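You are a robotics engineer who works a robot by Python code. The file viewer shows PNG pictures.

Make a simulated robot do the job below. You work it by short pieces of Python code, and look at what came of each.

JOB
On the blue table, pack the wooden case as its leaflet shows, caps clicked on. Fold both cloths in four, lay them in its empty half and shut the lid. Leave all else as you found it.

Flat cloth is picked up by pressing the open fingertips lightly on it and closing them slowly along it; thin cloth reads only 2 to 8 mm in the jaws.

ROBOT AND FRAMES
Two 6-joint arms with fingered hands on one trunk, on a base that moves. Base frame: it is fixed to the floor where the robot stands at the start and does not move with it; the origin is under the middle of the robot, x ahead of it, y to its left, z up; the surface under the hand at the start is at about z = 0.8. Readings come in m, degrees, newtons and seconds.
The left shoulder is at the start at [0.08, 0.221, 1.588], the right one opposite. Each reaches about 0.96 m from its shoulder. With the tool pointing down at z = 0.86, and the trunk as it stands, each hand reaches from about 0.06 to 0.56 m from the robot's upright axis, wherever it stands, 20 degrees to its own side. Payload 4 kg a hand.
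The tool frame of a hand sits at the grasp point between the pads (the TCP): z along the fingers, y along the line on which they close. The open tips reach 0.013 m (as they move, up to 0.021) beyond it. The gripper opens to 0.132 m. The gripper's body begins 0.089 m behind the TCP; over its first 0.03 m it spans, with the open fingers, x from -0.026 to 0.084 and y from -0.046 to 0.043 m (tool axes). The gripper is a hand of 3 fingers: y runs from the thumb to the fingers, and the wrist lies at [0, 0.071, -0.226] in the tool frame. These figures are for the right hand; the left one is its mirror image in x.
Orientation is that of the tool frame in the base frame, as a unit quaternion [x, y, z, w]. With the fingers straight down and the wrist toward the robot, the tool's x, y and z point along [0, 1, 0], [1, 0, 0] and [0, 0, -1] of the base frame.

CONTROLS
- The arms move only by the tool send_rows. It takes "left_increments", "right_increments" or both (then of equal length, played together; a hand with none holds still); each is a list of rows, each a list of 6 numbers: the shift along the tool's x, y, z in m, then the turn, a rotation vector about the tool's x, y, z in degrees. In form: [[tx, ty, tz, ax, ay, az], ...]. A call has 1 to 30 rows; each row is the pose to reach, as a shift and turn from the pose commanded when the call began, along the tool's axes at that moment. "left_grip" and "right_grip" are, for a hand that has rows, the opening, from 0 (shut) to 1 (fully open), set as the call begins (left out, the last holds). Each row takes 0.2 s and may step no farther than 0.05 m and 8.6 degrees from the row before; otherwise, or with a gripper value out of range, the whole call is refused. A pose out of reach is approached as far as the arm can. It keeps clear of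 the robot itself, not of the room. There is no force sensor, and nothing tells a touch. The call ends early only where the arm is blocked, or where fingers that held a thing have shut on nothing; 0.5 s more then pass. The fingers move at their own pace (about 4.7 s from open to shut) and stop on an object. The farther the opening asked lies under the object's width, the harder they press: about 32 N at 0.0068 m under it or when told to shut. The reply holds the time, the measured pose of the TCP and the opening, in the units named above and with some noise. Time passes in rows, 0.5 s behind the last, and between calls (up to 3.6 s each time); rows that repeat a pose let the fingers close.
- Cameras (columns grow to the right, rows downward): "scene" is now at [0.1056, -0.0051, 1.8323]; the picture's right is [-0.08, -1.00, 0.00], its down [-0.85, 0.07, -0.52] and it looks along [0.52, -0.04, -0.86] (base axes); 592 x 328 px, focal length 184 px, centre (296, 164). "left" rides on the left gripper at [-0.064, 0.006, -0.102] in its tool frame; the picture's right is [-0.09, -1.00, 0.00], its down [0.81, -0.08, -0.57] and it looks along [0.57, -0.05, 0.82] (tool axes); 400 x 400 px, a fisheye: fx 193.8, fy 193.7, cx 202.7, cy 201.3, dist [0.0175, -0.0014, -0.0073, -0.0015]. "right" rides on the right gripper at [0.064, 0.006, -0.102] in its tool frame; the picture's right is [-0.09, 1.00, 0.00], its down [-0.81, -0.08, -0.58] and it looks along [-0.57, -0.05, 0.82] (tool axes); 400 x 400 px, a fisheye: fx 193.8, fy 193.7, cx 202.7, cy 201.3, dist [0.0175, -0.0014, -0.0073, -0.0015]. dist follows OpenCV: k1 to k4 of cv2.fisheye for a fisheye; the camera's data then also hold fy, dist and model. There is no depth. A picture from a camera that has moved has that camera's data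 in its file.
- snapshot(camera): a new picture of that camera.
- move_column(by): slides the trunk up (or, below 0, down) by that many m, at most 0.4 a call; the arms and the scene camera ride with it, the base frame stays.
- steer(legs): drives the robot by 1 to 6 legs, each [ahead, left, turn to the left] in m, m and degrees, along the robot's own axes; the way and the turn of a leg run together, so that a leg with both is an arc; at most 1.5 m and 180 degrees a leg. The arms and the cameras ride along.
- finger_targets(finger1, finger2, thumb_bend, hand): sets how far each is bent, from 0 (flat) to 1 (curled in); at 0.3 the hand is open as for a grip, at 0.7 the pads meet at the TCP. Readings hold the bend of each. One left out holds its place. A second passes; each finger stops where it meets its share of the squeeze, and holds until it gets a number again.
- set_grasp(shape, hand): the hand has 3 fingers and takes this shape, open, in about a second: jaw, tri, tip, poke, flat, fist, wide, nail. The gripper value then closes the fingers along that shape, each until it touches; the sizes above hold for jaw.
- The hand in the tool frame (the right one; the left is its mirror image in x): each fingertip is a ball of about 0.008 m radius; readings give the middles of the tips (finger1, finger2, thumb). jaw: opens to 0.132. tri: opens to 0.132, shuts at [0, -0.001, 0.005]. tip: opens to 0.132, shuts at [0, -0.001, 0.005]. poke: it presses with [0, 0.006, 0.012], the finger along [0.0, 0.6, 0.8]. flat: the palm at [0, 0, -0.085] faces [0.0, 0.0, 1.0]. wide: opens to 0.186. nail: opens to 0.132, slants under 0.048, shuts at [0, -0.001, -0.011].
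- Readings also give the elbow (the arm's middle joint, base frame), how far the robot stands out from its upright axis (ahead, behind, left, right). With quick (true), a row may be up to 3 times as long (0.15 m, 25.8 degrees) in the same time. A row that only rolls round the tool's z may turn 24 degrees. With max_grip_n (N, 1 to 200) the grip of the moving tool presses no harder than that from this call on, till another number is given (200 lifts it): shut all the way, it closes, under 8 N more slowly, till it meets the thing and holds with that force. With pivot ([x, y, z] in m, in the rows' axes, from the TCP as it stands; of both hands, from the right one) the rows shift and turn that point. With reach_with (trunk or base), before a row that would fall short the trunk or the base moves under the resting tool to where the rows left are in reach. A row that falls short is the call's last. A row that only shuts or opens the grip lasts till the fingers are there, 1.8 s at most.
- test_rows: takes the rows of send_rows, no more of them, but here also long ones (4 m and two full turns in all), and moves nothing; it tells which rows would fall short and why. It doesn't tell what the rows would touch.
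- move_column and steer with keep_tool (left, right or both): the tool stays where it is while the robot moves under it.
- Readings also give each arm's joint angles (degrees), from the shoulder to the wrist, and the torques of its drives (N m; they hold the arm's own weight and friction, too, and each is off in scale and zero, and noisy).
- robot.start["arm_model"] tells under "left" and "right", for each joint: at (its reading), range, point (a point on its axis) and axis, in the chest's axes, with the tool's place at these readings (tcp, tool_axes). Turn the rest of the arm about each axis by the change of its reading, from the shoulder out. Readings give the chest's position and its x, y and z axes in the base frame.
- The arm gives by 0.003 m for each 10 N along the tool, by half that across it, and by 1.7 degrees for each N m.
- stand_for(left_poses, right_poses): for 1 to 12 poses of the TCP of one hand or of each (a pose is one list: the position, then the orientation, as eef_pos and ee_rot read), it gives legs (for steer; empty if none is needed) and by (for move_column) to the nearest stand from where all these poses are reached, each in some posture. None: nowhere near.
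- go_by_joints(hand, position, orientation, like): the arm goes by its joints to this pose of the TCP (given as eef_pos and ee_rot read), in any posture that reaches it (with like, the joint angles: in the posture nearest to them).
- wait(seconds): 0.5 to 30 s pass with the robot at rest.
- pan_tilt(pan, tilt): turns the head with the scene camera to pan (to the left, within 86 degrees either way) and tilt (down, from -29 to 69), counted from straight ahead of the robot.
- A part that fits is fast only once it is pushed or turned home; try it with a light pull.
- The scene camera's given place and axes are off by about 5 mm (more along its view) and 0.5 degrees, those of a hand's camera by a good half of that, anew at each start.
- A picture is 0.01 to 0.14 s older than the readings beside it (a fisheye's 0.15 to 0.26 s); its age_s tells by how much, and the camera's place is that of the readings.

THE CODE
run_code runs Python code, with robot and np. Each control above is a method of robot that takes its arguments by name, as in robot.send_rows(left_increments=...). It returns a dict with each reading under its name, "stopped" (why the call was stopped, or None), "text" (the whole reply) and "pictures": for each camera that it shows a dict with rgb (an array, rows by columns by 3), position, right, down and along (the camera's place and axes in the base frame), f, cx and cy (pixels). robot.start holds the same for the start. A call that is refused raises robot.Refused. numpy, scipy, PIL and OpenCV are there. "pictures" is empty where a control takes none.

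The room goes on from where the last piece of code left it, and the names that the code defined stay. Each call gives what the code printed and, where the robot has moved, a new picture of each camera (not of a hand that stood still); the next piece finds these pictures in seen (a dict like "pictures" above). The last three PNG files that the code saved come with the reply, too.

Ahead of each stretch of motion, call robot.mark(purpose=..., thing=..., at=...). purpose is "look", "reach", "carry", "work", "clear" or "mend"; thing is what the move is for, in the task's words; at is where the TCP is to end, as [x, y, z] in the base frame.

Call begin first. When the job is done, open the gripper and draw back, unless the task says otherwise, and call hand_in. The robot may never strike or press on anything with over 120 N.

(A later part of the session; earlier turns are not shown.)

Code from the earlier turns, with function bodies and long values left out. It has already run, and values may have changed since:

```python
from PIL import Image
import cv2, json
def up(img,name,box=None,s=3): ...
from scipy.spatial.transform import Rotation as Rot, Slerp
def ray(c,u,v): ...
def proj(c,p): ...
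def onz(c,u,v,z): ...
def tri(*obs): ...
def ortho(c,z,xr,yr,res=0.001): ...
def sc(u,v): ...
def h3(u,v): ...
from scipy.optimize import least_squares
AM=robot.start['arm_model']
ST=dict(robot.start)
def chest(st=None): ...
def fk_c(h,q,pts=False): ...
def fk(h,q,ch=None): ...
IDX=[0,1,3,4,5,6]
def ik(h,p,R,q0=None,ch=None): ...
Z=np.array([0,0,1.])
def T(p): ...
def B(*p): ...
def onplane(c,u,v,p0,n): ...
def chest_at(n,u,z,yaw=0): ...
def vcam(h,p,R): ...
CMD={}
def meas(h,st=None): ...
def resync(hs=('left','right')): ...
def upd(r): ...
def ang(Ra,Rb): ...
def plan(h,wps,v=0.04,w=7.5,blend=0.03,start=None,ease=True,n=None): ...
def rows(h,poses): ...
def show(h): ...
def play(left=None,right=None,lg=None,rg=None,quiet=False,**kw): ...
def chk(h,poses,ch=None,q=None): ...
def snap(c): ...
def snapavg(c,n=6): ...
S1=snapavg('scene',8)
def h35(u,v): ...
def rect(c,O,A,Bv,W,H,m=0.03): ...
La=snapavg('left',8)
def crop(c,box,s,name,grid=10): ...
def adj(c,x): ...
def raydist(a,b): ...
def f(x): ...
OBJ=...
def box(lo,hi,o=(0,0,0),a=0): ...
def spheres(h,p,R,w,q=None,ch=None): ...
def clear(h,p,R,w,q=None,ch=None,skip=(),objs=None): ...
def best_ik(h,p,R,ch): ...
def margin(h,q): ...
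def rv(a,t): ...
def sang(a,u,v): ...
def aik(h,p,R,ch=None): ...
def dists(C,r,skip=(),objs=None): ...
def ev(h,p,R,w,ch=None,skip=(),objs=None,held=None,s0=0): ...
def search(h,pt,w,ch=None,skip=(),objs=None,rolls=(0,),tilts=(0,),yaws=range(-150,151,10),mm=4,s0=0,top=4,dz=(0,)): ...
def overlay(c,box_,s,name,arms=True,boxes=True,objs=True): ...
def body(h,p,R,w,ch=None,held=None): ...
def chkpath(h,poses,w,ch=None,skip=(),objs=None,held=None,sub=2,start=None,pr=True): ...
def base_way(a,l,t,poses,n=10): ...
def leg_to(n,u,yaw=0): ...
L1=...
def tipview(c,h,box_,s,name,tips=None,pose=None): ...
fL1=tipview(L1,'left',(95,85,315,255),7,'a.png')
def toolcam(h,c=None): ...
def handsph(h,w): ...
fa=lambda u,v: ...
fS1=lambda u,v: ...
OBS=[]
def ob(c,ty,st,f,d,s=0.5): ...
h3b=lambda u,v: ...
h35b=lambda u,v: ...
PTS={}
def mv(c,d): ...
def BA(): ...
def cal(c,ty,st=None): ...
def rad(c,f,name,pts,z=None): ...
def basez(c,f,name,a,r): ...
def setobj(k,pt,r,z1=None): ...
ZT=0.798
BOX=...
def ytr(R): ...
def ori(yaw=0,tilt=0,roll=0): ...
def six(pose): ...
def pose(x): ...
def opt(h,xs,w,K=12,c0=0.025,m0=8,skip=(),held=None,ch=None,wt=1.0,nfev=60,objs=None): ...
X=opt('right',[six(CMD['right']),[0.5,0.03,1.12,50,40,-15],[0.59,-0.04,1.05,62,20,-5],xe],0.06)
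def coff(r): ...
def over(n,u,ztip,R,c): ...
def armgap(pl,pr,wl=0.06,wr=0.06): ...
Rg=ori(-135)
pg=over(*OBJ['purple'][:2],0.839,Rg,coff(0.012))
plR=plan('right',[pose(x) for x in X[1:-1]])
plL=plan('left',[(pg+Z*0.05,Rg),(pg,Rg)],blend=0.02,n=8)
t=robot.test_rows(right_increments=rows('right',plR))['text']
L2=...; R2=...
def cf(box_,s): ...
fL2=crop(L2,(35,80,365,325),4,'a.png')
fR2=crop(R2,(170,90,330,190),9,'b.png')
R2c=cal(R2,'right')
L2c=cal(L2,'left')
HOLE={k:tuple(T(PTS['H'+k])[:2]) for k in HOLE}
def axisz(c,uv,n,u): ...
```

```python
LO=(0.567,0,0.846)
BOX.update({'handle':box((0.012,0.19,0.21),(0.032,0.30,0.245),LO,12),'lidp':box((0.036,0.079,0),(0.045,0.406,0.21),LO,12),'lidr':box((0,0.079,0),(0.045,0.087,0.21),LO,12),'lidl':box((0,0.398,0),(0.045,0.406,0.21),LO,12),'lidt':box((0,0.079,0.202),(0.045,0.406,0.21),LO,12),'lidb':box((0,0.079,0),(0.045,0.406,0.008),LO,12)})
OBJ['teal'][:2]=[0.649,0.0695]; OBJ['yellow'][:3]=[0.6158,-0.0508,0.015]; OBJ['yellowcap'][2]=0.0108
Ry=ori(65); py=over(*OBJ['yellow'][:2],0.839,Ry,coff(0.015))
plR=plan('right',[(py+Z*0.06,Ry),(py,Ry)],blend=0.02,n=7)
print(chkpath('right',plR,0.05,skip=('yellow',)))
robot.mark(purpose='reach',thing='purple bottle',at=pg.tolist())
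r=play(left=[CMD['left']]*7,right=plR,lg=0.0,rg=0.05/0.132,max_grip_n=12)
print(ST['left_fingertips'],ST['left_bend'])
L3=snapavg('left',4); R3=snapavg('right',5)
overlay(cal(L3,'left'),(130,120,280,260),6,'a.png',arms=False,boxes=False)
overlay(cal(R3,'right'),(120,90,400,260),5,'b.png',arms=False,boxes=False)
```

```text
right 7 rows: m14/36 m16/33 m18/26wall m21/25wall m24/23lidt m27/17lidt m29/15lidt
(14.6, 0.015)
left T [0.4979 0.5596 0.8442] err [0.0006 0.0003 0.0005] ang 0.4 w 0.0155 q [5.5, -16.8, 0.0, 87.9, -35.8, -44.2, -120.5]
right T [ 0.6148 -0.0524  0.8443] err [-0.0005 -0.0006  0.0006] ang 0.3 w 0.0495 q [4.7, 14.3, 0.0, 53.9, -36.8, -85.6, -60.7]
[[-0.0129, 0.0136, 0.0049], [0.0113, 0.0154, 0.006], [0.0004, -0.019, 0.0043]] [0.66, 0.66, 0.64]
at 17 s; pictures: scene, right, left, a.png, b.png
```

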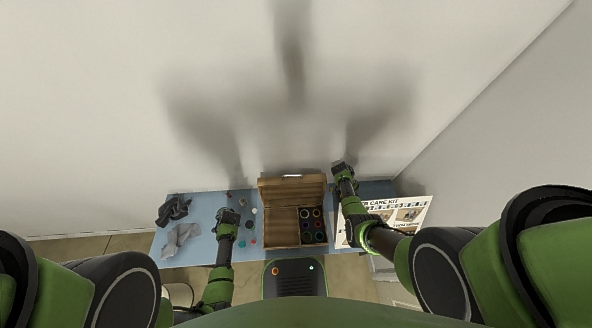

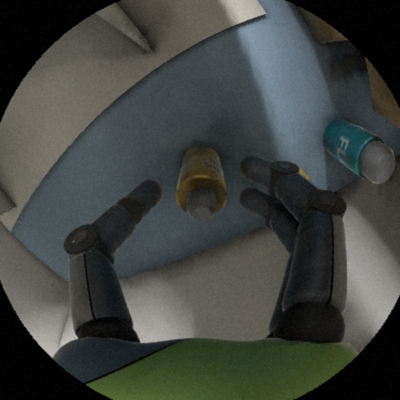

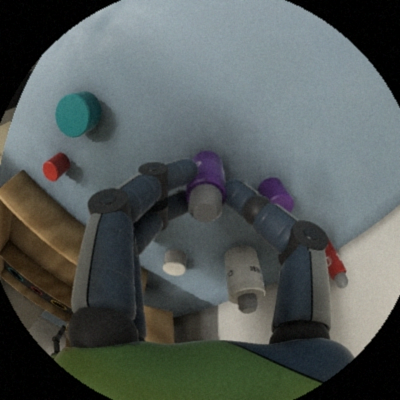

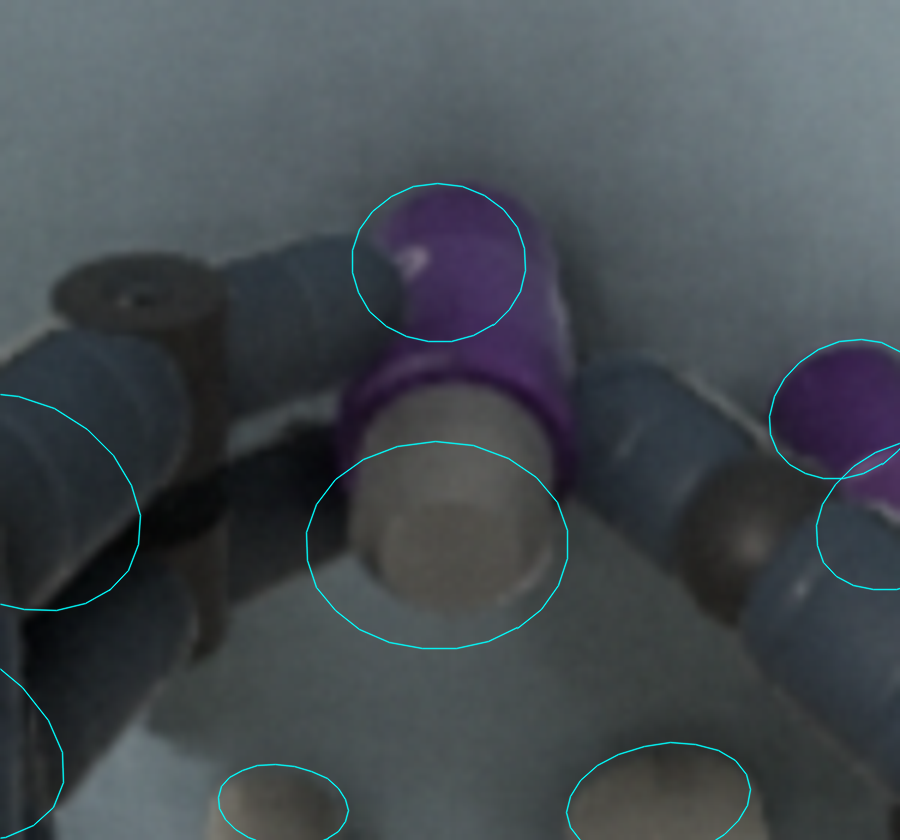

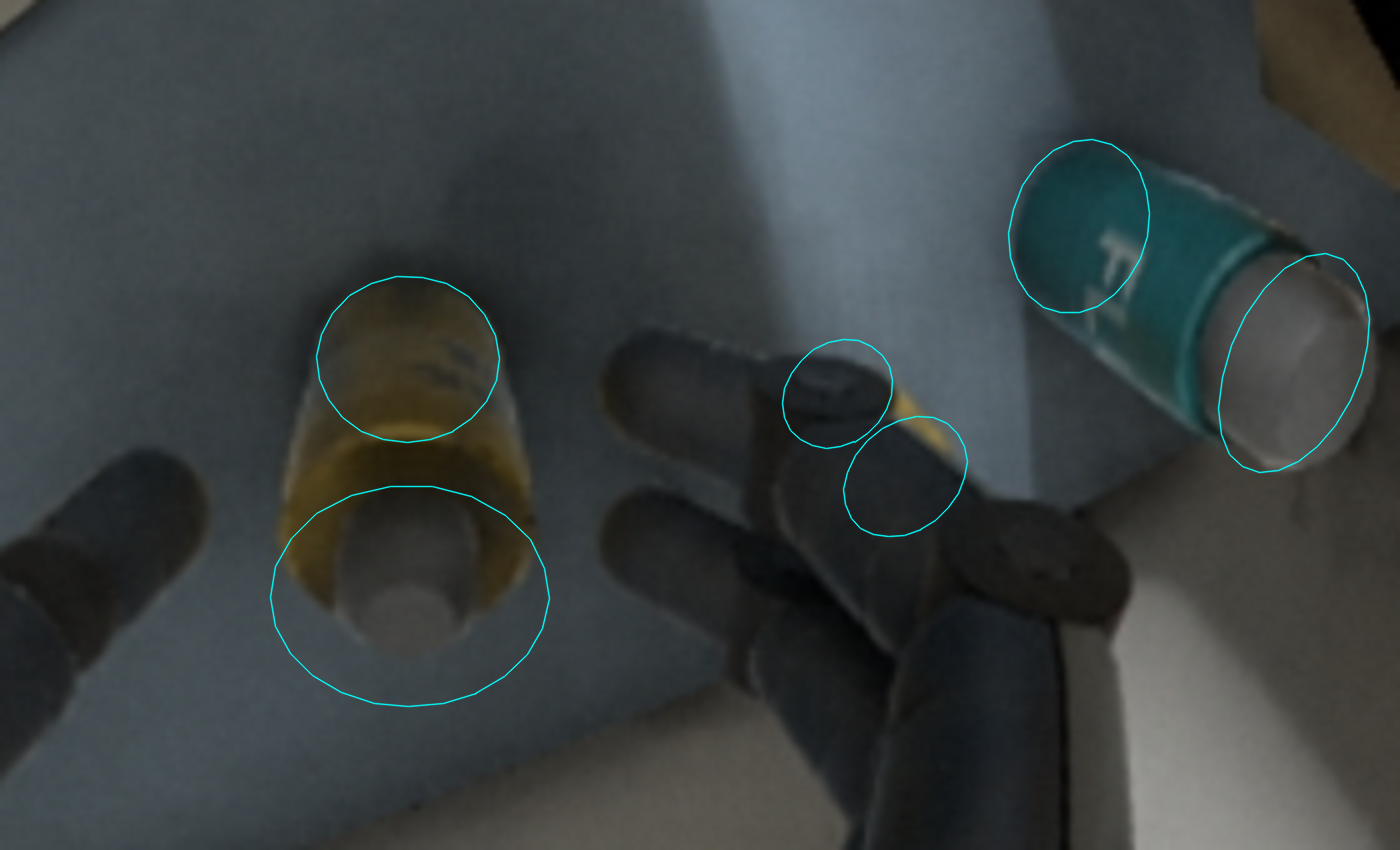

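```python
def tips(h,n=6):
    a=[]
    for _ in range(n): snap('scene' if False else h); a.append(ST[h+'_fingertips'])
    return np.mean(a,0)
def circ(t):
    A=2*(t[1:,:2]-t[0,:2]); b=(t[1:,:2]**2).sum(1)-(t[0,:2]**2).sum(); c=np.linalg.solve(A,b); return c,np.linalg.norm(t[0,:2]-c)-0.008
def heldsph(r,z0,z1): return np.array([(0,0,z,r) for z in np.linspace(z0+r*.6,z1-r*.6,4)])
def place(n,u,zb,R,bot):
    """TCP that puts tool point bot (the held thing's bottom centre) at n,u,zb"""
    return B(n,u,zb)-R@np.array(bot)
tp=tips('left'); c,r_=circ(tp); print(tp,c,r_)
bot=np.array([c[0],c[1],0.046])
pa=place(*HOLE['purple'],0.834,Rg,bot); p0=CMD['left'][0]
pl=plan('left',[(p0+Z*0.072,Rg),(pa+Z*0.036,Rg),(pa,Rg)],blend=0.025)
chkpath('left',pl,0.017,skip=('purple',),held=heldsph(0.012,0,0.046)); print(min(armgap(x,CMD['right']) for x in pl))
robot.mark(purpose='carry',thing='purple bottle',at=(pa-Z*0.029).tolist())
r=play(left=pl)
L4=snapavg('left',6)
def ringview(c,box_,s,name,circles):
    f=crop(c,box_,s,name); a=np.array(Image.open(name)).astype(float); 
    g=np.clip(235/np.percentile(a[30:,40:],99.5),1,2.2); a=np.clip(a*g,0,255).astype(np.uint8); t=np.linspace(0,6.283,49)[:,None]
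    for cen,Rm,rr,col in circles:
        uv=(proj(c,cen+rr*(np.cos(t)*Rm[:,0]+np.sin(t)*Rm[:,1]))-box_[:2]+.5)*s-.5
        for x in uv: cv2.circle(a,tuple(int(round(k)) for k in x),1,col,-1)
        x=(proj(c,cen)-box_[:2]+.5)*s-.5; cv2.drawMarker(a,tuple(int(round(k)) for k in x),col,0,8)
    Image.fromarray(a).save(name); return f
HR=dict(white=0.0205,yellow=0.0165,purple=0.0138,red=0.0117,teal=0.0187,green=0.0238)
def rings(dr=0.0018): return [(B(*HOLE[k],0.8262),np.eye(3),HR[k]+dr,(255,255,0)) for k in HOLE]
def measavg(h,n=8):
    ps=[];qs=[]
    for _ in range(n): snap(h); p,R=meas(h); ps.append(p); qs.append(R)
    return np.mean(ps,0),Rot.from_matrix(qs).mean().as_matrix()
pm,Rm=measavg('left'); print(T(pm-CMD['left'][0]),six((pm,Rm)))
fL4=ringview(cal(L4,'left'),(110,70,320,260),7,'a.png',rings()+[(pm+Rm@(bot*[1,1,0]+[0,0,z]),Rm,rr,(0,255,255)) for z,rr in((0.046,0.012),(-0.003,0.012),(-0.0175,0.0075))])
```

```text
[[-0.0129  0.0136  0.0049]
 [ 0.0113  0.0154  0.006 ]
 [ 0.0004 -0.019   0.0043]] [ 0.0003 -0.    ] 0.01096492104553086
left 14 rows: m48/5table m45/34 m43/33 m43/15green m44/15green m41/20green m36/21cleft m32/36 m28/67 m25/42 m22/22div m21/22div m22/16foam m25/3foam
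0.033
left T [0.4644 0.1854 0.8797] err [ 0.0003 -0.0003 -0.0003] ang 0.4 w 0.0162 q [-60.1, 6.4, 0.0, 70.8, -38.5, -89.3, -70.8]
[ 0.0003 -0.0003 -0.0003] [   0.4644    0.1854    0.8797 -135.3311    0.0295   -0.2546]
at 21 s; pictures: scene, left, a.png
```

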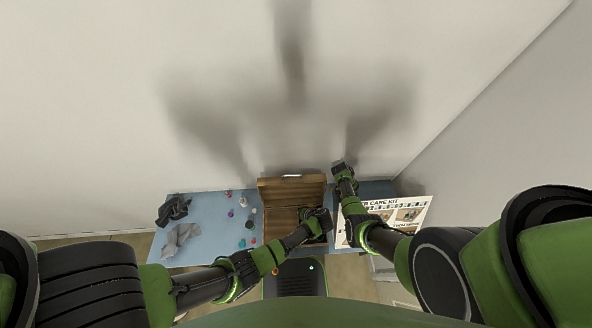

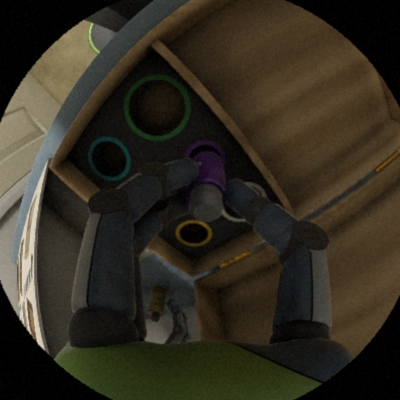

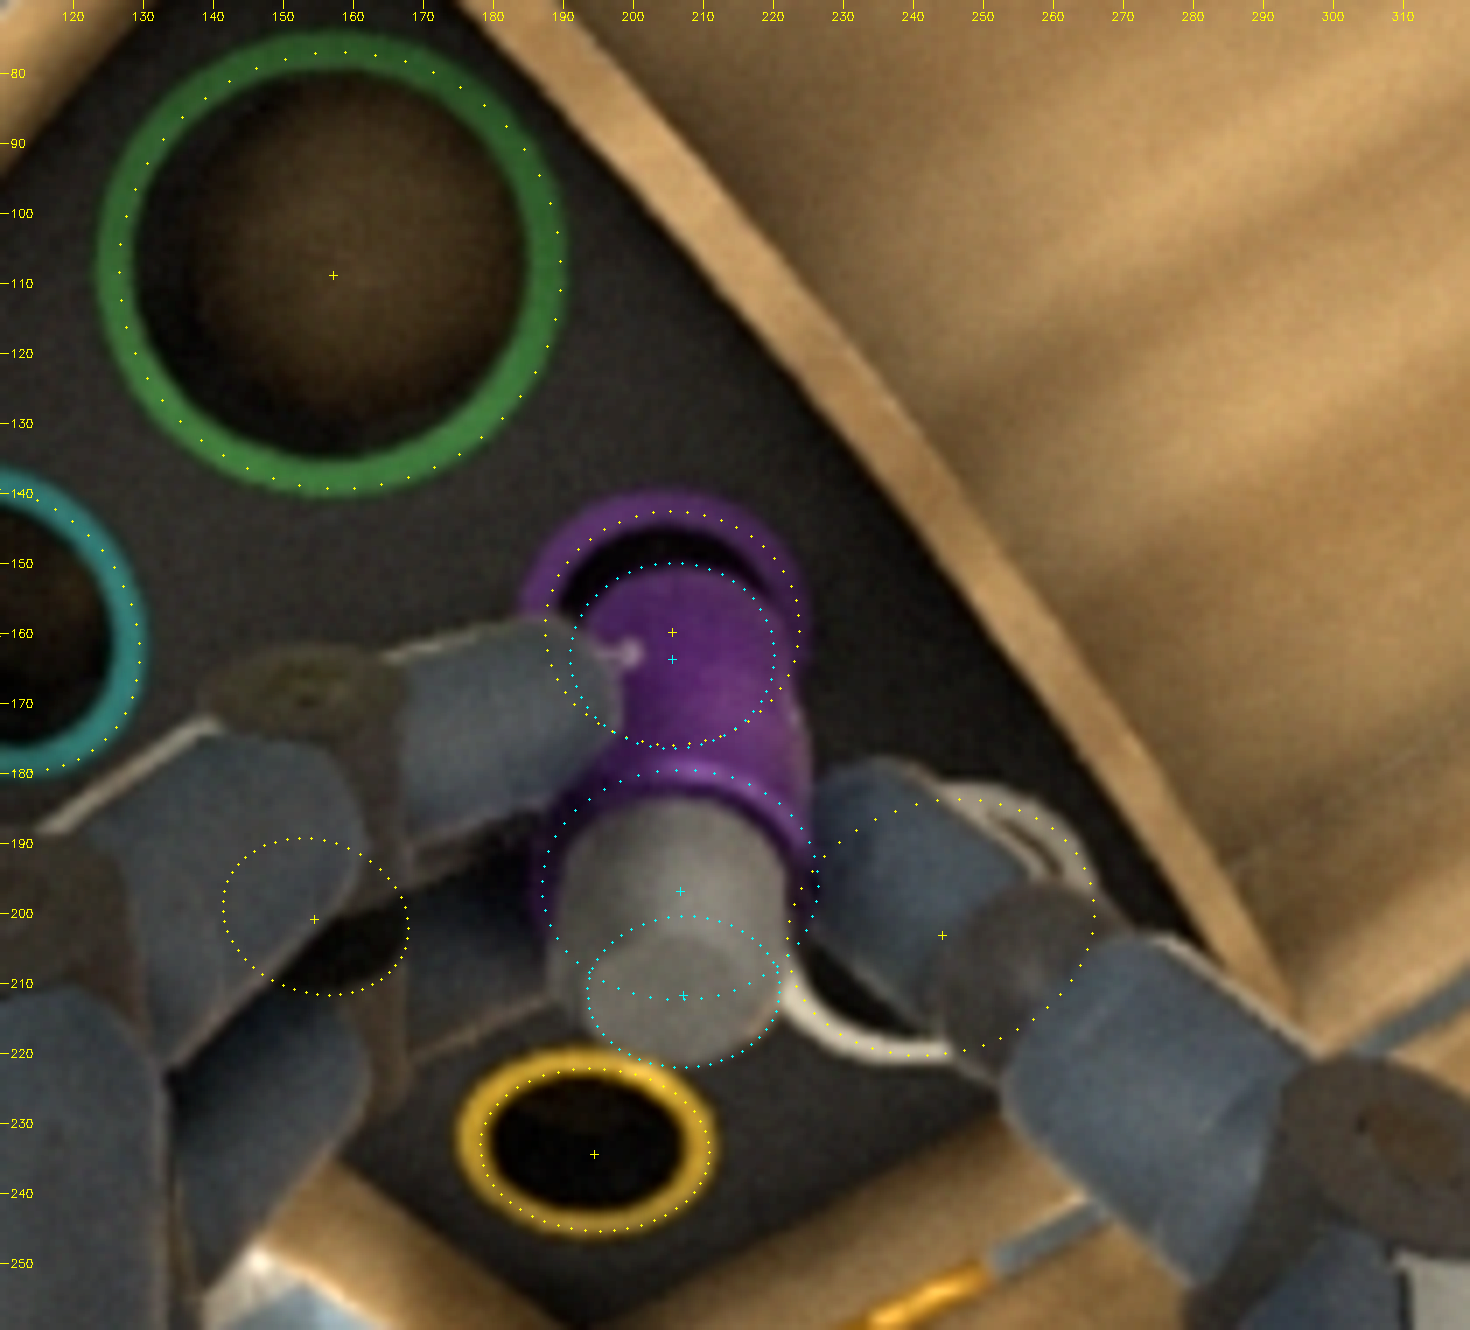

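```python
corr=Rg@np.array([-0.0009,0.0006,0])
pi_=pa+corr
pl=[(pi_-Z*d,Rg) for d in(0.004,0.010,0.017,0.024,0.0285)]
robot.mark(purpose='carry',thing='purple bottle',at=pl[-1][0].tolist())
r=play(left=pl,right=[CMD['right']]*5,rg=0.0,max_grip_n=12)
print(ST['left_fingertips'],ST['right_fingertips'])
L5=snapavg('left',4); pm,Rm=measavg('left',4); print(T(pm-CMD['left'][0]))
ringview(cal(L5,'left'),(130,100,300,250),6,'a.png',rings()+[(pm+Rm@(bot*[1,1,0]+[0,0,z]),Rm,rr,(0,255,255)) for z,rr in((-0.003,0.012),(-0.0175,0.0075))])
```

```text
left T [0.4636 0.1857 0.8511] err [ 0.0006 -0.0003 -0.0004] ang 0.4 w 0.0165 q [-60.1, 8.2, 0.0, 63.4, -38.6, -84.9, -67.2]
right T [ 0.6146 -0.0531  0.8431] err [-0.0007 -0.0012 -0.0006] ang 0.4 w 0.0215 q [4.7, 14.3, 0.0, 53.8, -36.8, -85.5, -60.6]
[[-0.0129, 0.0136, 0.0049], [0.0121, 0.0139, 0.0044], [0.0004, -0.019, 0.0043]] [[0.0123, 0.0201, 0.0052], [-0.0127, 0.0201, 0.0044], [0.0004, -0.0177, 0.0042]]
[ 0.0006 -0.0003 -0.0004]
at 23 s; pictures: scene, right, left, a.png
```

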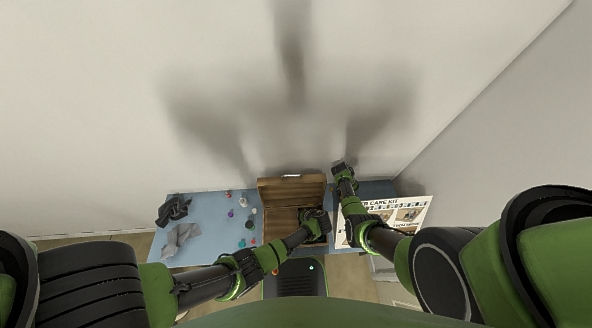

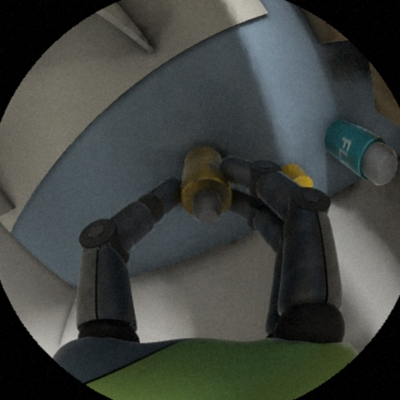

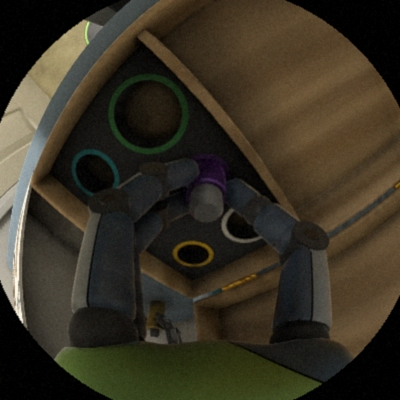

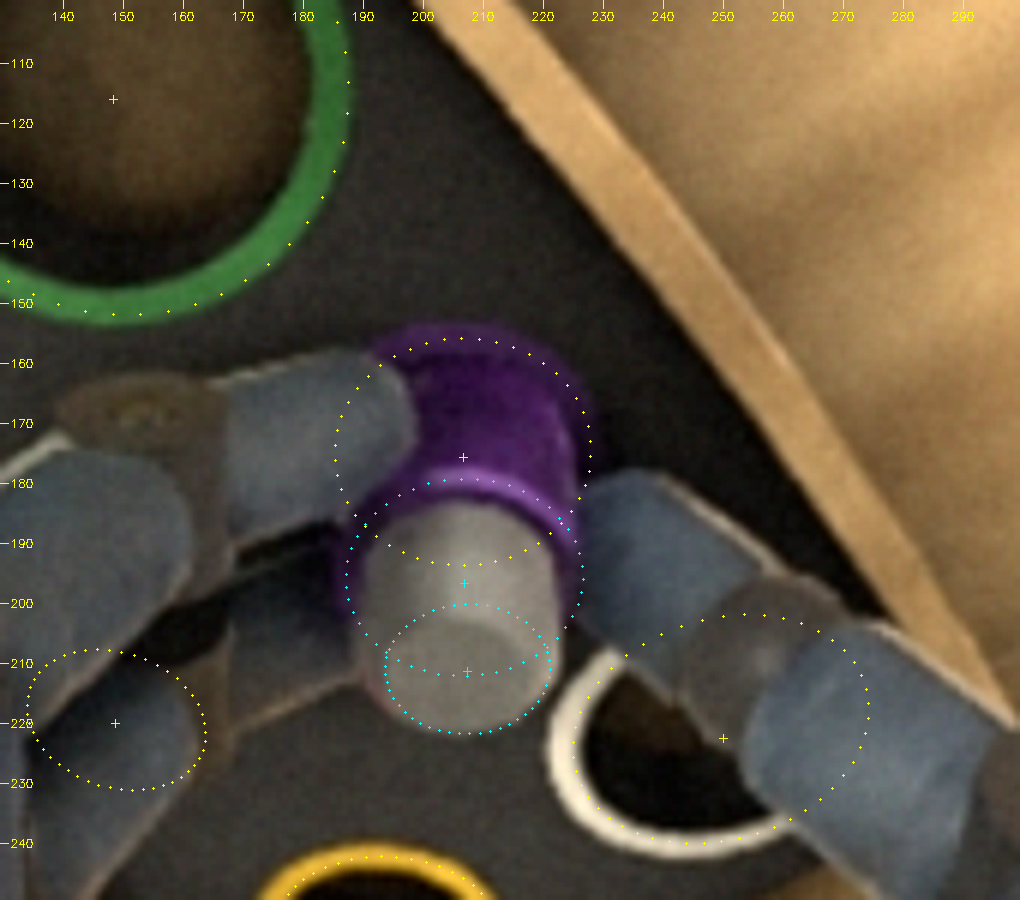

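```python
def incase(k,h): OBJ[k]=[HOLE[k][0],HOLE[k][1],OBJ[k][2],0.805,0.805+h]
incase('purple',0.064)
print(search('right',(*HOLE['yellow'],0.851),0.03,None,('yellow',),yaws=range(60,171,5),dz=(0,0.03,0.06),top=8))
print(search('left',(*OBJ['white'][:2],0.85),0.052,None,('white',),yaws=range(-170,-100,5),dz=(0,0.06),top=6))
print(search('left',(*HOLE['white'],0.857),0.04,None,('white',),yaws=range(-170,-80,5),dz=(0,0.06),top=6))
```

```text
[(7, 'cright', 14, 'm38', (130, 0, 0)), (6, 'cright', 14, 'm35', (125, 0, 0)), (5, 'leaf', 34, 'm42', (135, 0, 0)), (5, 'cright', 14, 'm32', (120, 0, 0)), (4, 'cright', 14, 'm28', (115, 0, 0)), (3, 'cright', 14, 'm6', (75, 0, 0)), (3, 'cright', 14, 'm4', (70, 0, 0)), (3, 'cright', 14, 'm25', (110, 0, 0))]
[(31, 'whitecap', 0, 'm9', (-165, 0, 0)), (30, 'whitecap', 0, 'm51', (-135, 0, 0)), (30, 'whitecap', 0, 'm17', (-160, 0, 0)), (29, 'whitecap', 0, 'm45', (-140, 0, 0)), (29, 'whitecap', 0, 'm39', (-145, 0, 0)), (29, 'whitecap', 0, 'm32', (-150, 0, 0))]
[(7, 'div', 14, 'm23', (-130, 0, 0)), (7, 'cback', 14, 'm26', (-135, 0, 0)), (6, 'div', 14, 'm20', (-125, 0, 0)), (6, 'cback', 14, 'm28', (-140, 0, 0)), (5, 'div', 14, 'm18', (-120, 0, 0)), (5, 'cback', 14, 'm31', (-145, 0, 0))]
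at 23 s; pictures: none, as the robot has not moved
```

```python
tp=np.array(ST['right_fingertips']); c,r_=circ(tp); print(c,r_)
botY=np.array([0.0,c[1],0.0455]); Ryh=ori(118)
paY=place(*HOLE['yellow'],0.834,Ryh,botY); p0=CMD['right'][0]
hs=heldsph(0.015,0,0.0455)
X=opt('right',[six((p0+Z*0.03,Ry)),[0.58,0.0,0.92,80,0,0],six((paY+Z*0.028,Ryh))],0.022,K=7,c0=0.02,skip=('yellow',),held=hs,wt=3); print(X.round(3))
plR=plan('right',[pose(x) for x in X]+[(paY,Ryh)],v=0.03,blend=0.02)
chkpath('right',plR,0.022,skip=('yellow',),held=hs)
pw=over(*OBJ['white'][:2],0.846,Rg,coff(0.0185)); p0=CMD['left'][0]
plL=plan('left',[(p0+Z*0.055,Rg),(B(0.50,0.42,0.915),Rg),(pw+Z*0.065,Rg),(pw+Z*0.04,Rg)],blend=0.03)
chkpath('left',plL,0.036)
k=5
a=[CMD['left']]+plL; b=[CMD['right']]*(k+1)+plR; n=max(len(a),len(b))
print([armgap(a[min(i,len(a)-1)],b[min(i,len(b)-1)],0.036,0.022) for i in range(n)])
```

```text
[-0.0002  0.0033] 0.012970622230685302
[[  0.615  -0.052   0.874  65.     -0.      0.   ]
 [  0.601  -0.047   0.879  78.208   0.033   1.328]
 [  0.587  -0.039   0.883  90.545  -0.048   2.59 ]
 [  0.575  -0.024   0.886 100.955  -0.318   3.709]
 [  0.563  -0.      0.889 108.23   -0.709   4.53 ]
 [  0.553   0.036   0.897 110.693  -1.162   4.832]
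 [  0.543   0.086   0.91  107.501  -1.545   4.253]
 [  0.535   0.111   0.913 110.567  -1.037   2.445]
 [  0.526   0.117   0.908 118.     -0.      0.   ]]
right 15 rows: m26/1table m25/16table m26/23lidt m28/20lidt m31/18lidt m33/18lidt m36/21lidt m36/20lidr m34/12leaf m29/4leaf m24/1leaf m25/14leaf m28/18leaf m32/11foam m34/2foam
left 14 rows: m27/5purpl m23/9purpl m23/22purpl m24/31 m27/57 m30/61 m34/50 m38/49 m43/52 m47/43 m50/33 m51/33 m51/22white m52/10white
[0.049, 0.04, 0.039, 0.063, 0.097, 0.131, 0.166, 0.2, 0.233, 0.263, 0.288, 0.293, 0.296, 0.28, 0.254, 0.227, 0.202, 0.187, 0.194, 0.195, 0.196]
at 23 s; pictures: none, as the robot has not moved
```

```python
def opt(h,xs,w,K=12,c0=0.025,m0=8,skip=(),held=None,ch=None,wt=1.0,nfev=80,objs=None,kc=8):
    xs=np.array(xs,float); sc_=np.array([1,1,1,.002,.003*wt,.003*wt])
    d=np.r_[0,np.cumsum(np.linalg.norm(np.diff(xs,axis=0)*sc_,axis=1))]; t=np.linspace(0,d[-1],K+2)
    X0=np.stack([np.interp(t,d,xs[:,k]) for k in range(6)],1); rg=np.array(AM[h]['range'])[IDX]; ch=ch or chest()
    cache={}
    def pen(x):
        k=x.tobytes()
        if k not in cache:
            q,ex,C,r=body(h,*pose(x),w,ch,held); D,ks=dists(C,r,skip,objs)
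            v=np.maximum(0,c0-D); v=(v**4).sum(1)**0.25
            m=np.minimum(q[IDX]-rg[:,0],rg[:,1]-q[IDX])
            cache[k]=np.r_[v*v/c0*kc,np.maximum(0,m0-m)*0.012,max(0,ex+0.012)*8]
        return cache[k]
    def f(v):
        X=np.vstack([X0[:1],v.reshape(K,6)/sc_,X0[-1:]]); Y=X*sc_
        pts=[X[i] for i in range(1,K+1)]+[X[i]+(X[i+1]-X[i])*s for i in range(K+1) for s in(1/3,2/3)]
        return np.concatenate([0.5*np.diff(Y,axis=0).ravel(),1.0*np.diff(Y,2,axis=0).ravel()]+[pen(x) for x in pts])
    r=least_squares(f,(X0[1:-1]*sc_).ravel(),max_nfev=nfev,x_scale=0.01,ftol=1e-4)
    return np.vstack([X0[:1],r.x.reshape(K,6)/sc_,X0[-1:]])
p0=CMD['right'][0]
for yw in (100,118):
    Ryh=ori(yw); paY=place(*HOLE['yellow'],0.834,Ryh,botY)
    X=opt('right',[six((p0+Z*0.03,Ry)),[0.58,0.0,0.92,80,0,0],six((paY+Z*0.028,Ryh))],0.022,K=9,c0=0.025,skip=('yellow',),held=hs,wt=2); print(X.round(3))
    plR=plan('right',[pose(x) for x in X]+[(paY,Ryh)],v=0.03,blend=0.02)
    chkpath('right',plR,0.022,skip=('yellow',),held=hs); print([ev('right',*x,0.022,None,('yellow',),None,hs)[3] for x in plR])
```

```text
[[  0.615  -0.052   0.874  65.     -0.      0.   ]
 [  0.6    -0.046   0.9    82.229  -4.043   0.362]
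 [  0.587  -0.036   0.911  97.514  -9.146   1.105]
 [  0.577  -0.023   0.904 109.205 -15.053   2.425]
 [  0.568  -0.012   0.883 115.781 -20.759   4.312]
 [  0.556   0.001   0.866 116.25  -25.072   6.294]
 [  0.541   0.028   0.868 106.608 -26.808   8.197]
 [  0.532   0.053   0.889  99.297 -24.032   8.082]
 [  0.527   0.074   0.912  97.21  -17.763   6.223]
 [  0.525   0.095   0.918  97.97   -9.368   3.346]
 [  0.525   0.116   0.908 100.     -0.      0.   ]]
right 18 rows: m26/2table m25/18table m25/23lidt m26/21lidt m28/20lidt m30/23lidt m33/24lidt m36/19leaf m38/20leaf m33/19leaf m23/14leaf m16/15leaf m11/22crigh m11/19crigh m13/20crigh m17/19crigh m21/12foam m23/2foam
[41, 43, 43, 43, 43, 43, 36, 45, 34, 34, 34, 34, 41, 41, 41, 41, 41, 41]
[[  0.615  -0.052   0.874  65.     -0.      0.   ]
 [  0.6    -0.045   0.899  81.577  -3.584   0.278]
 [  0.587  -0.034   0.91   96.495  -8.283   0.925]
 [  0.577  -0.022   0.903 108.216 -13.955   2.158]
 [  0.568  -0.011   0.883 114.976 -19.675   4.04 ]
 [  0.556   0.001   0.866 115.7   -24.241   6.116]
 [  0.541   0.029   0.868 106.449 -26.373   8.209]
 [  0.532   0.055   0.891 101.195 -23.903   8.241]
 [  0.528   0.076   0.913 103.157 -17.796   6.418]
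 [  0.527   0.097   0.918 109.386  -9.448   3.482]
 [  0.526   0.117   0.908 118.     -0.      0.   ]]
right 19 rows: m26/1table m25/18table m25/23lidt m26/21lidt m28/20lidt m30/22lidt m33/24lidt m36/19leaf m38/20leaf m33/19leaf m24/14leaf m17/14leaf m13/22leaf m14/19crigh m17/20crigh m22/20crigh m28/18leaf m32/12foam m34/2foam
[41, 43, 43, 43, 43, 43, 37, 45, 34, 34, 34, 34, 41, 41, 41, 41, 34, 41, 41]
at 23 s; pictures: none, as the robot has not moved
```

```python
Ryh=ori(116); paY=place(*HOLE['yellow'],0.834,Ryh,botY)
X=opt('right',[six((p0+Z*0.02,Ry)),[0.58,0.0,0.89,100,-15,0],six((paY+Z*0.025,Ryh))],0.022,K=8,c0=0.021,skip=('yellow',),held=hs,wt=1.5); print(X.round(3))
plR=plan('right',[pose(x) for x in X]+[(paY,Ryh)],v=0.03,blend=0.02)
chkpath('right',plR,0.022,skip=('yellow',),held=hs)
m,cmin=chkpath('right',plR[1:-2],0.022,skip=('yellow',),held=hs,start=plR[0],pr=False)
a=[CMD['left']]+plL; b=[CMD['right']]*5+plR; n=max(len(a),len(b))
g=min([armgap(a[min(i,len(a)-1)],b[min(i,len(b)-1)],0.036,0.022) for i in range(n)]); print(cmin,g)
if cmin>0.009 and g>0.03:
    robot.mark(purpose='carry',thing='yellow bottle',at=(paY-Z*0.029).tolist())
    r=play(left=a,right=b,lg=0.036/0.132)
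    R4=snapavg('right',6); L6=snapavg('left',5); pm,Rm=measavg('right'); print(T(pm-CMD['right'][0]),ST['right_fingertips'])
    fR4=ringview(cal(R4,'right'),(90,60,330,270),6,'a.png',rings()+[(pm+Rm@(botY*[1,1,0]+[0,0,z]),Rm,rr,(0,255,255)) for z,rr in((0.0455,0.0145),(-0.002,0.0145),(-0.021,0.005))])
    overlay(cal(L6,'left'),(80,80,330,280),5,'b.png',arms=False,boxes=False)
```

```text
[[  0.615  -0.052   0.864  65.     -0.      0.   ]
 [  0.593  -0.044   0.887  79.242  -1.225   0.243]
 [  0.574  -0.029   0.894  91.598  -4.716   1.163]
 [  0.561  -0.01    0.885 100.917 -10.177   2.86 ]
 [  0.55    0.01    0.868 106.539 -15.689   4.8  ]
 [  0.542   0.035   0.867 105.667 -19.622   7.171]
 [  0.539   0.056   0.887 103.961 -19.343   7.971]
 [  0.535   0.073   0.909 106.089 -15.039   6.474]
 [  0.53    0.094   0.914 110.528  -8.114   3.557]
 [  0.526   0.117   0.904 116.     -0.      0.   ]]
right 15 rows: m27/1table m26/16table m27/18lidt m28/16lidt m29/17lidt m31/17leaf m32/17leaf m28/15leaf m21/12leaf m18/16leaf m19/15crigh m21/16crigh m26/16crigh m31/12foam m33/2foam
0.0124 0.039
left T [0.6138 0.5199 0.8911] err [0.0005 0.0011 0.0004] ang 0.4 w 0.0356 q [-2.8, -2.4, 0.0, 83.0, -34.6, -56.3, -119.3]
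right T [0.5245 0.1163 0.8798] err [-0.0014 -0.0004  0.0003] ang 0.4 w 0.0215 q [-25.4, -8.4, 0.0, 87.0, -40.4, -80.8, -82.8]
[-0.0014 -0.0004  0.0003] [[0.0123, 0.0201, 0.0052], [-0.0127, 0.0201, 0.0044], [0.0004, -0.0177, 0.0042]]
at 29 s; pictures: scene, right, left, a.png, b.png
```

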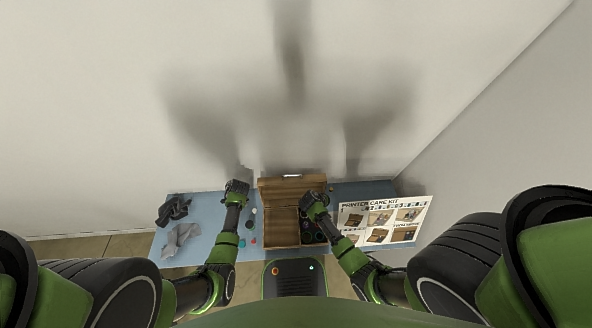

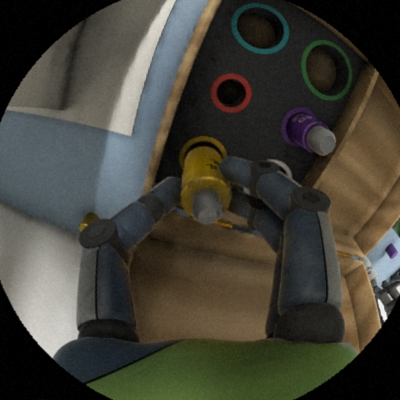

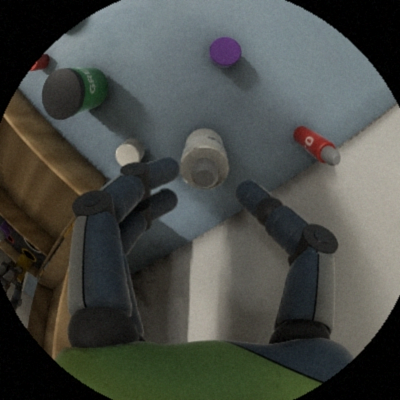

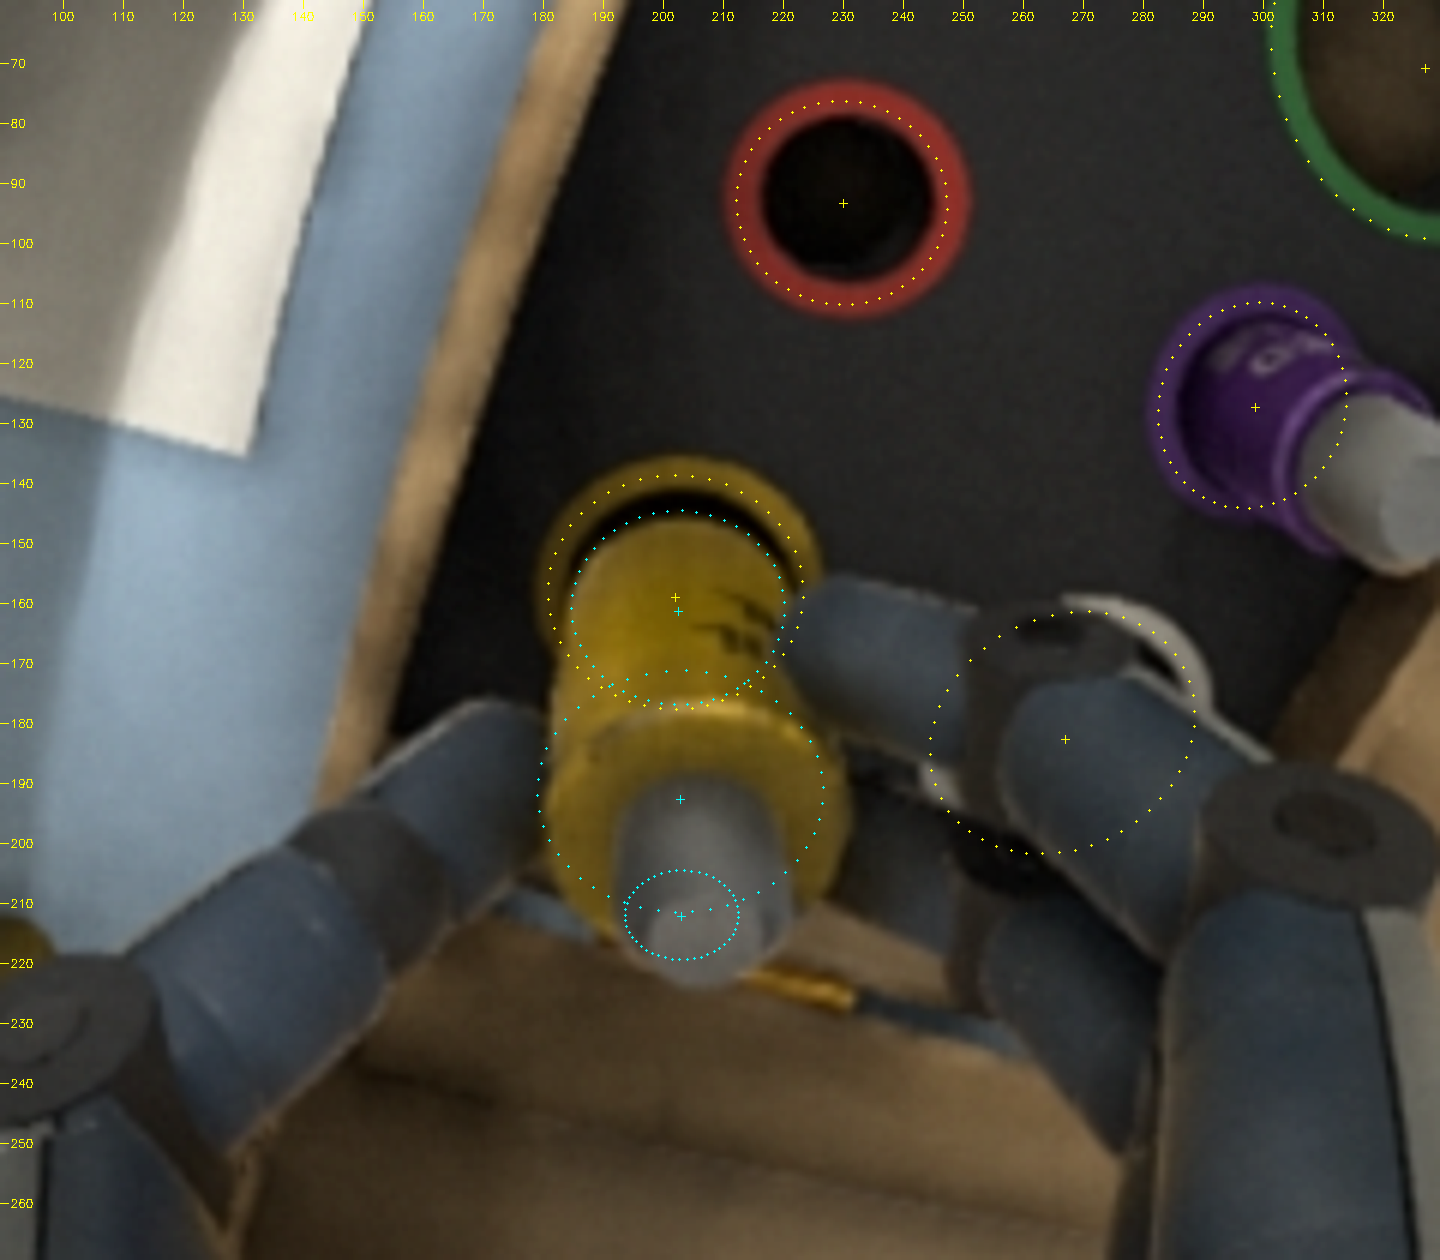

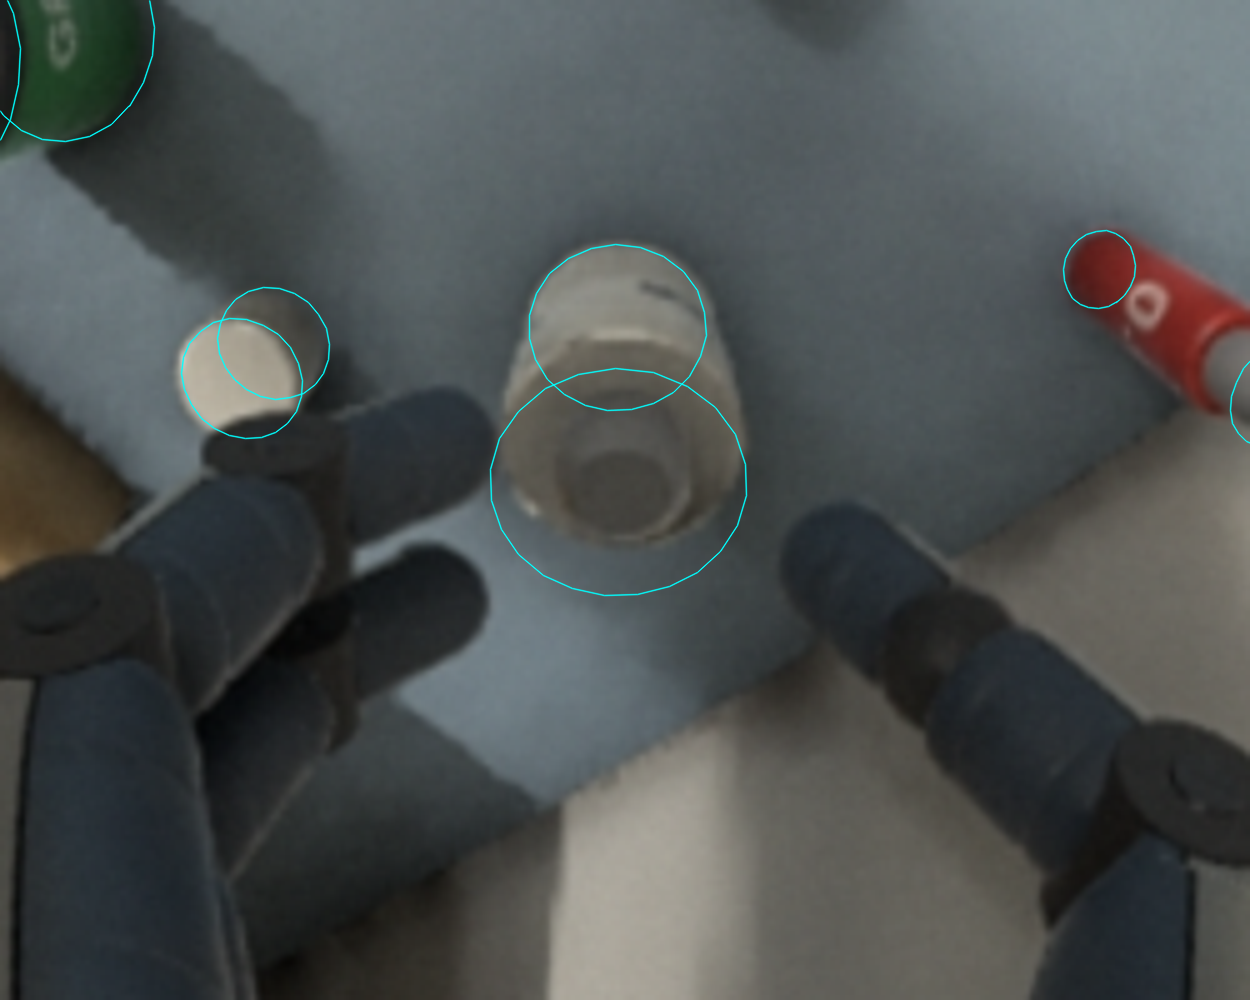

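```python
def level(R,bot,top):
    a=R@(np.array(bot)-np.array(top)); a/=np.linalg.norm(a); v=np.cross(a,-Z); s=np.linalg.norm(v)
    return R if s<1e-9 else rv(v/s,np.arcsin(s))@R
botY=np.array([-0.0007,0.0029,0.0455]); topY=np.array([-0.0005,0.0052,-0.024])
Rl=level(Ryh,botY,topY); err=pm-CMD['right'][0]; print(ytr(Rl))
off=Ryh@np.array([0,0.0006,0])-err*[1,1,0]
plR=[(place(*HOLE['yellow'],z,Rl,botY)+off,Rl) for z in(0.831,0.827,0.821,0.814,0.808,0.8055)]
chkpath('right',plR,0.03,skip=('yellow',))
pw=over(0.6128,0.5187,0.846,Rg,coff(0.0185)-0.001)-B(0.0005,0.0008,0)
plL=[(pw+Z*d,Rg) for d in(0.04,0.04,0.035,0.022,0.008,0)]
robot.mark(purpose='carry',thing='yellow bottle',at=plR[-1][0].tolist())
r=play(left=plL,right=plR,lg=0.054/0.132)
R5=snapavg('right',4); L7=snapavg('left',4); pm,Rm=measavg('right',4); print(ST['right_fingertips'])
ringview(cal(R5,'right'),(130,110,300,250),5,'a.png',rings()+[(pm+Rm@topY,Rm,0.005,(0,255,255))])
overlay(cal(L7,'left'),(130,110,300,250),5,'b.png',arms=False,boxes=False)
```

```text
[115.9973   1.8954   0.1649]
right 6 rows: m34/20crigh m35/16crigh m36/10crigh m37/5crigh m38/1crigh m38/1crigh
left T [0.6127 0.5182 0.8517] err [0.0004 0.0003 0.001 ] ang 0.2 w 0.0528 q [-3.1, -0.4, 0.0, 73.8, -37.9, -50.7, -113.8]
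right T [0.5257 0.1163 0.8512] err [-0.0013 -0.0001  0.0003] ang 0.2 w 0.0215 q [-23.9, -6.6, 0.0, 80.7, -39.2, -76.3, -81.5]
[[0.0123, 0.0201, 0.0052], [-0.0127, 0.0201, 0.0044], [0.0004, -0.0177, 0.0042]]
at 30 s; pictures: scene, right, left, a.png, b.png
```

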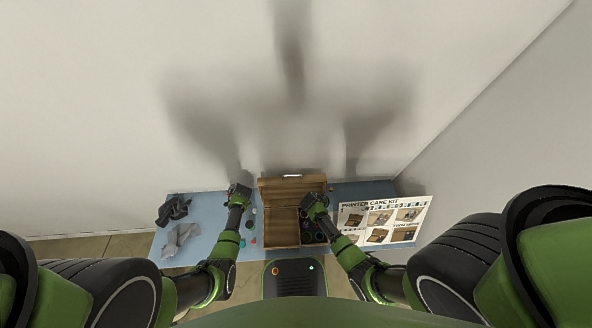

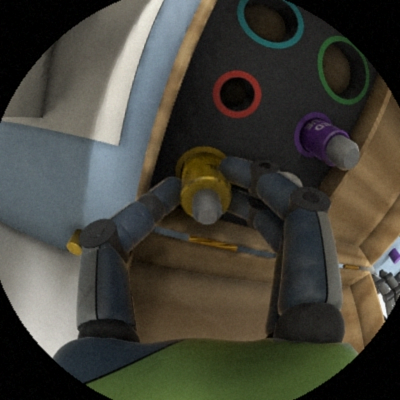

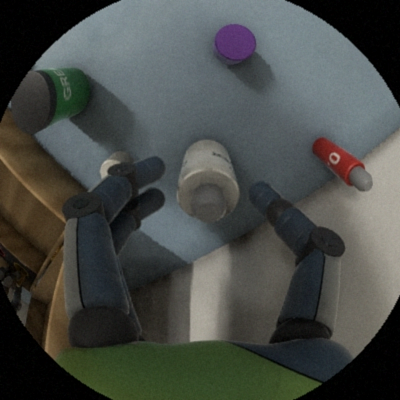

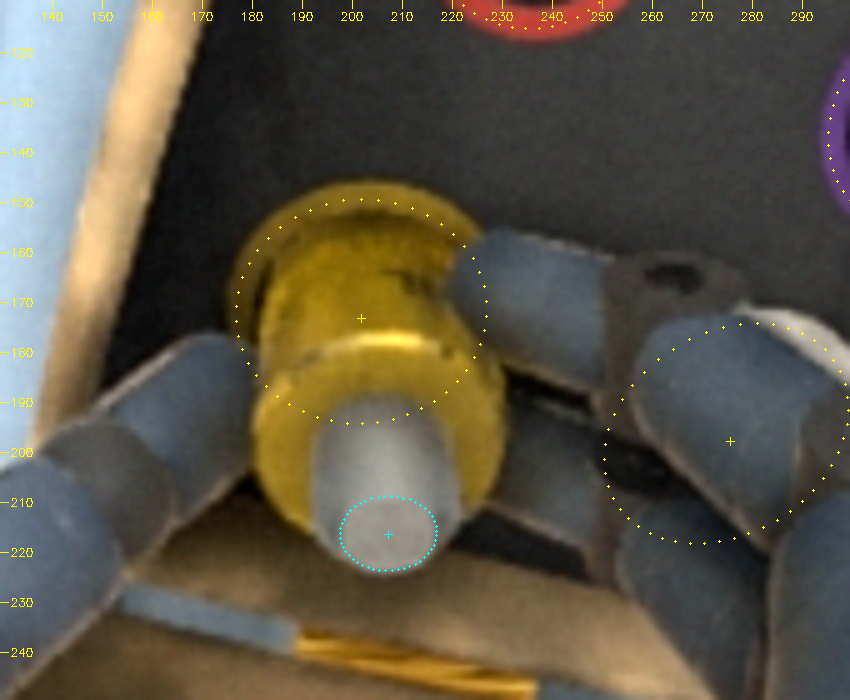

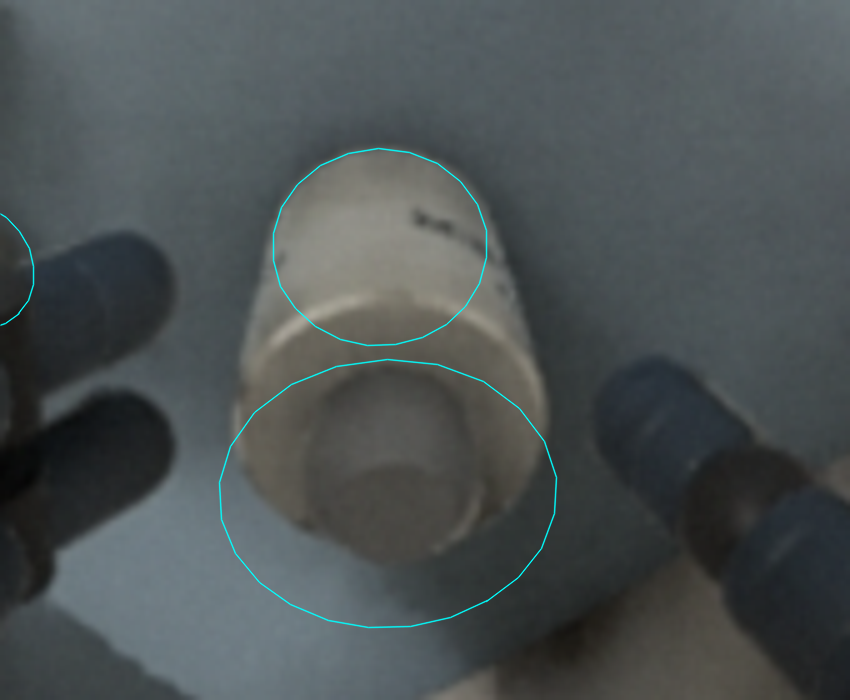

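```python
ob(R3,'right',1,cf((120,90),5),dict(ttop=(1336,392),ytop=(408,620)),0.7)
OBS[:]=[o for o in OBS if not(o[3]=='ttop' and o[0] is R2)]; ob(R2,'right',1,fR2,dict(ttop=(1240,372)),0.7)
ob(R4,'right',1,fR4,dict(Hred=(849,202)),0.4)
fL6=cf((80,80),5); ob(L6,'left',1,fL6,dict(wtop=(620,492),wcap=(239,378)),0.6)
ob(L4,'left',1,fL4,dict(Hgreen=(324.5,269.5),Hyellow=(586.5,1148)),0.4)
BA()
fR3=crop(R3,(290,0,400,200),7,'a.png'); 
a=np.array(Image.open('a.png')).astype(float); Image.fromarray(np.clip(a*2,0,255).astype(np.uint8)).save('a.png')
OBJ['teal']=[*T(PTS['ttop'])[:2],0.0167,ZT,T(PTS['ttop'])[2]]
overlay(cal(R3,'right'),(290,0,400,200),7,'b.png',arms=False)
```

```text
rms 0.45 {'left': array([-0.0024, -0.0022,  0.0007, -0.0041, -0.0013,  0.0017]), 'right': array([ 0.0022,  0.0005, -0.0002, -0.0037,  0.0037, -0.0001]), 'scene': array([ 0.0025, -0.0001,  0.0029,  0.0017,  0.0067,  0.0012])} {0: array([-0.0002,  0.0002,  0.0016])}
Hgreen [0.4048 0.1854 0.8268] [0.6 0.6 2.1]
Hpurple [0.4639 0.1856 0.8263] [0.9 0.8 2. ]
Hred [0.4641 0.1198 0.8267] [0.5 0.5 1.7]
Hteal [0.4048 0.1196 0.8258] [0.8 0.8 1.9]
Hwhite [0.5238 0.1858 0.8263] [1.1 0.8 2.2]
Hyellow [0.5237 0.1195 0.826 ] [0.7 0.9 1.4]
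gtop [0.484  0.4771 0.8492] [0.9 1.2 2.8]
pcap [0.5541 0.5909 0.8259] [1.  0.7 1.9]
ptop [0.4966 0.5574 0.8619] [0.6 0.8 1.3]
rcap [0.4035 0.4613 0.8197] [0.7 0.8 1.2]
rtop [0.6654 0.6107 0.8674] [1.6 0.9 1.3]
tcap [0.3947 0.5179 0.8169] [0.8 0.7 1.3]
ttop [0.6472 0.0679 0.865 ] [1.9 0.9 1.9]
wcap [0.5649 0.4606 0.8192] [0.6 0.7 1.2]
wtop [0.6129 0.5181 0.8694] [0.6 0.6 1.2]
ycap [0.6577 0.0131 0.8274] [1.5 0.9 2.8]
ytop [ 0.6155 -0.051   0.8651] [1.  1.3 2.2]
large [('left', 1, 'wtop', [-0.5, 1.4]), ('scene', 1, 'ytop', [0.1, -0.8])]
at 30 s; pictures: a.png, b.png
```

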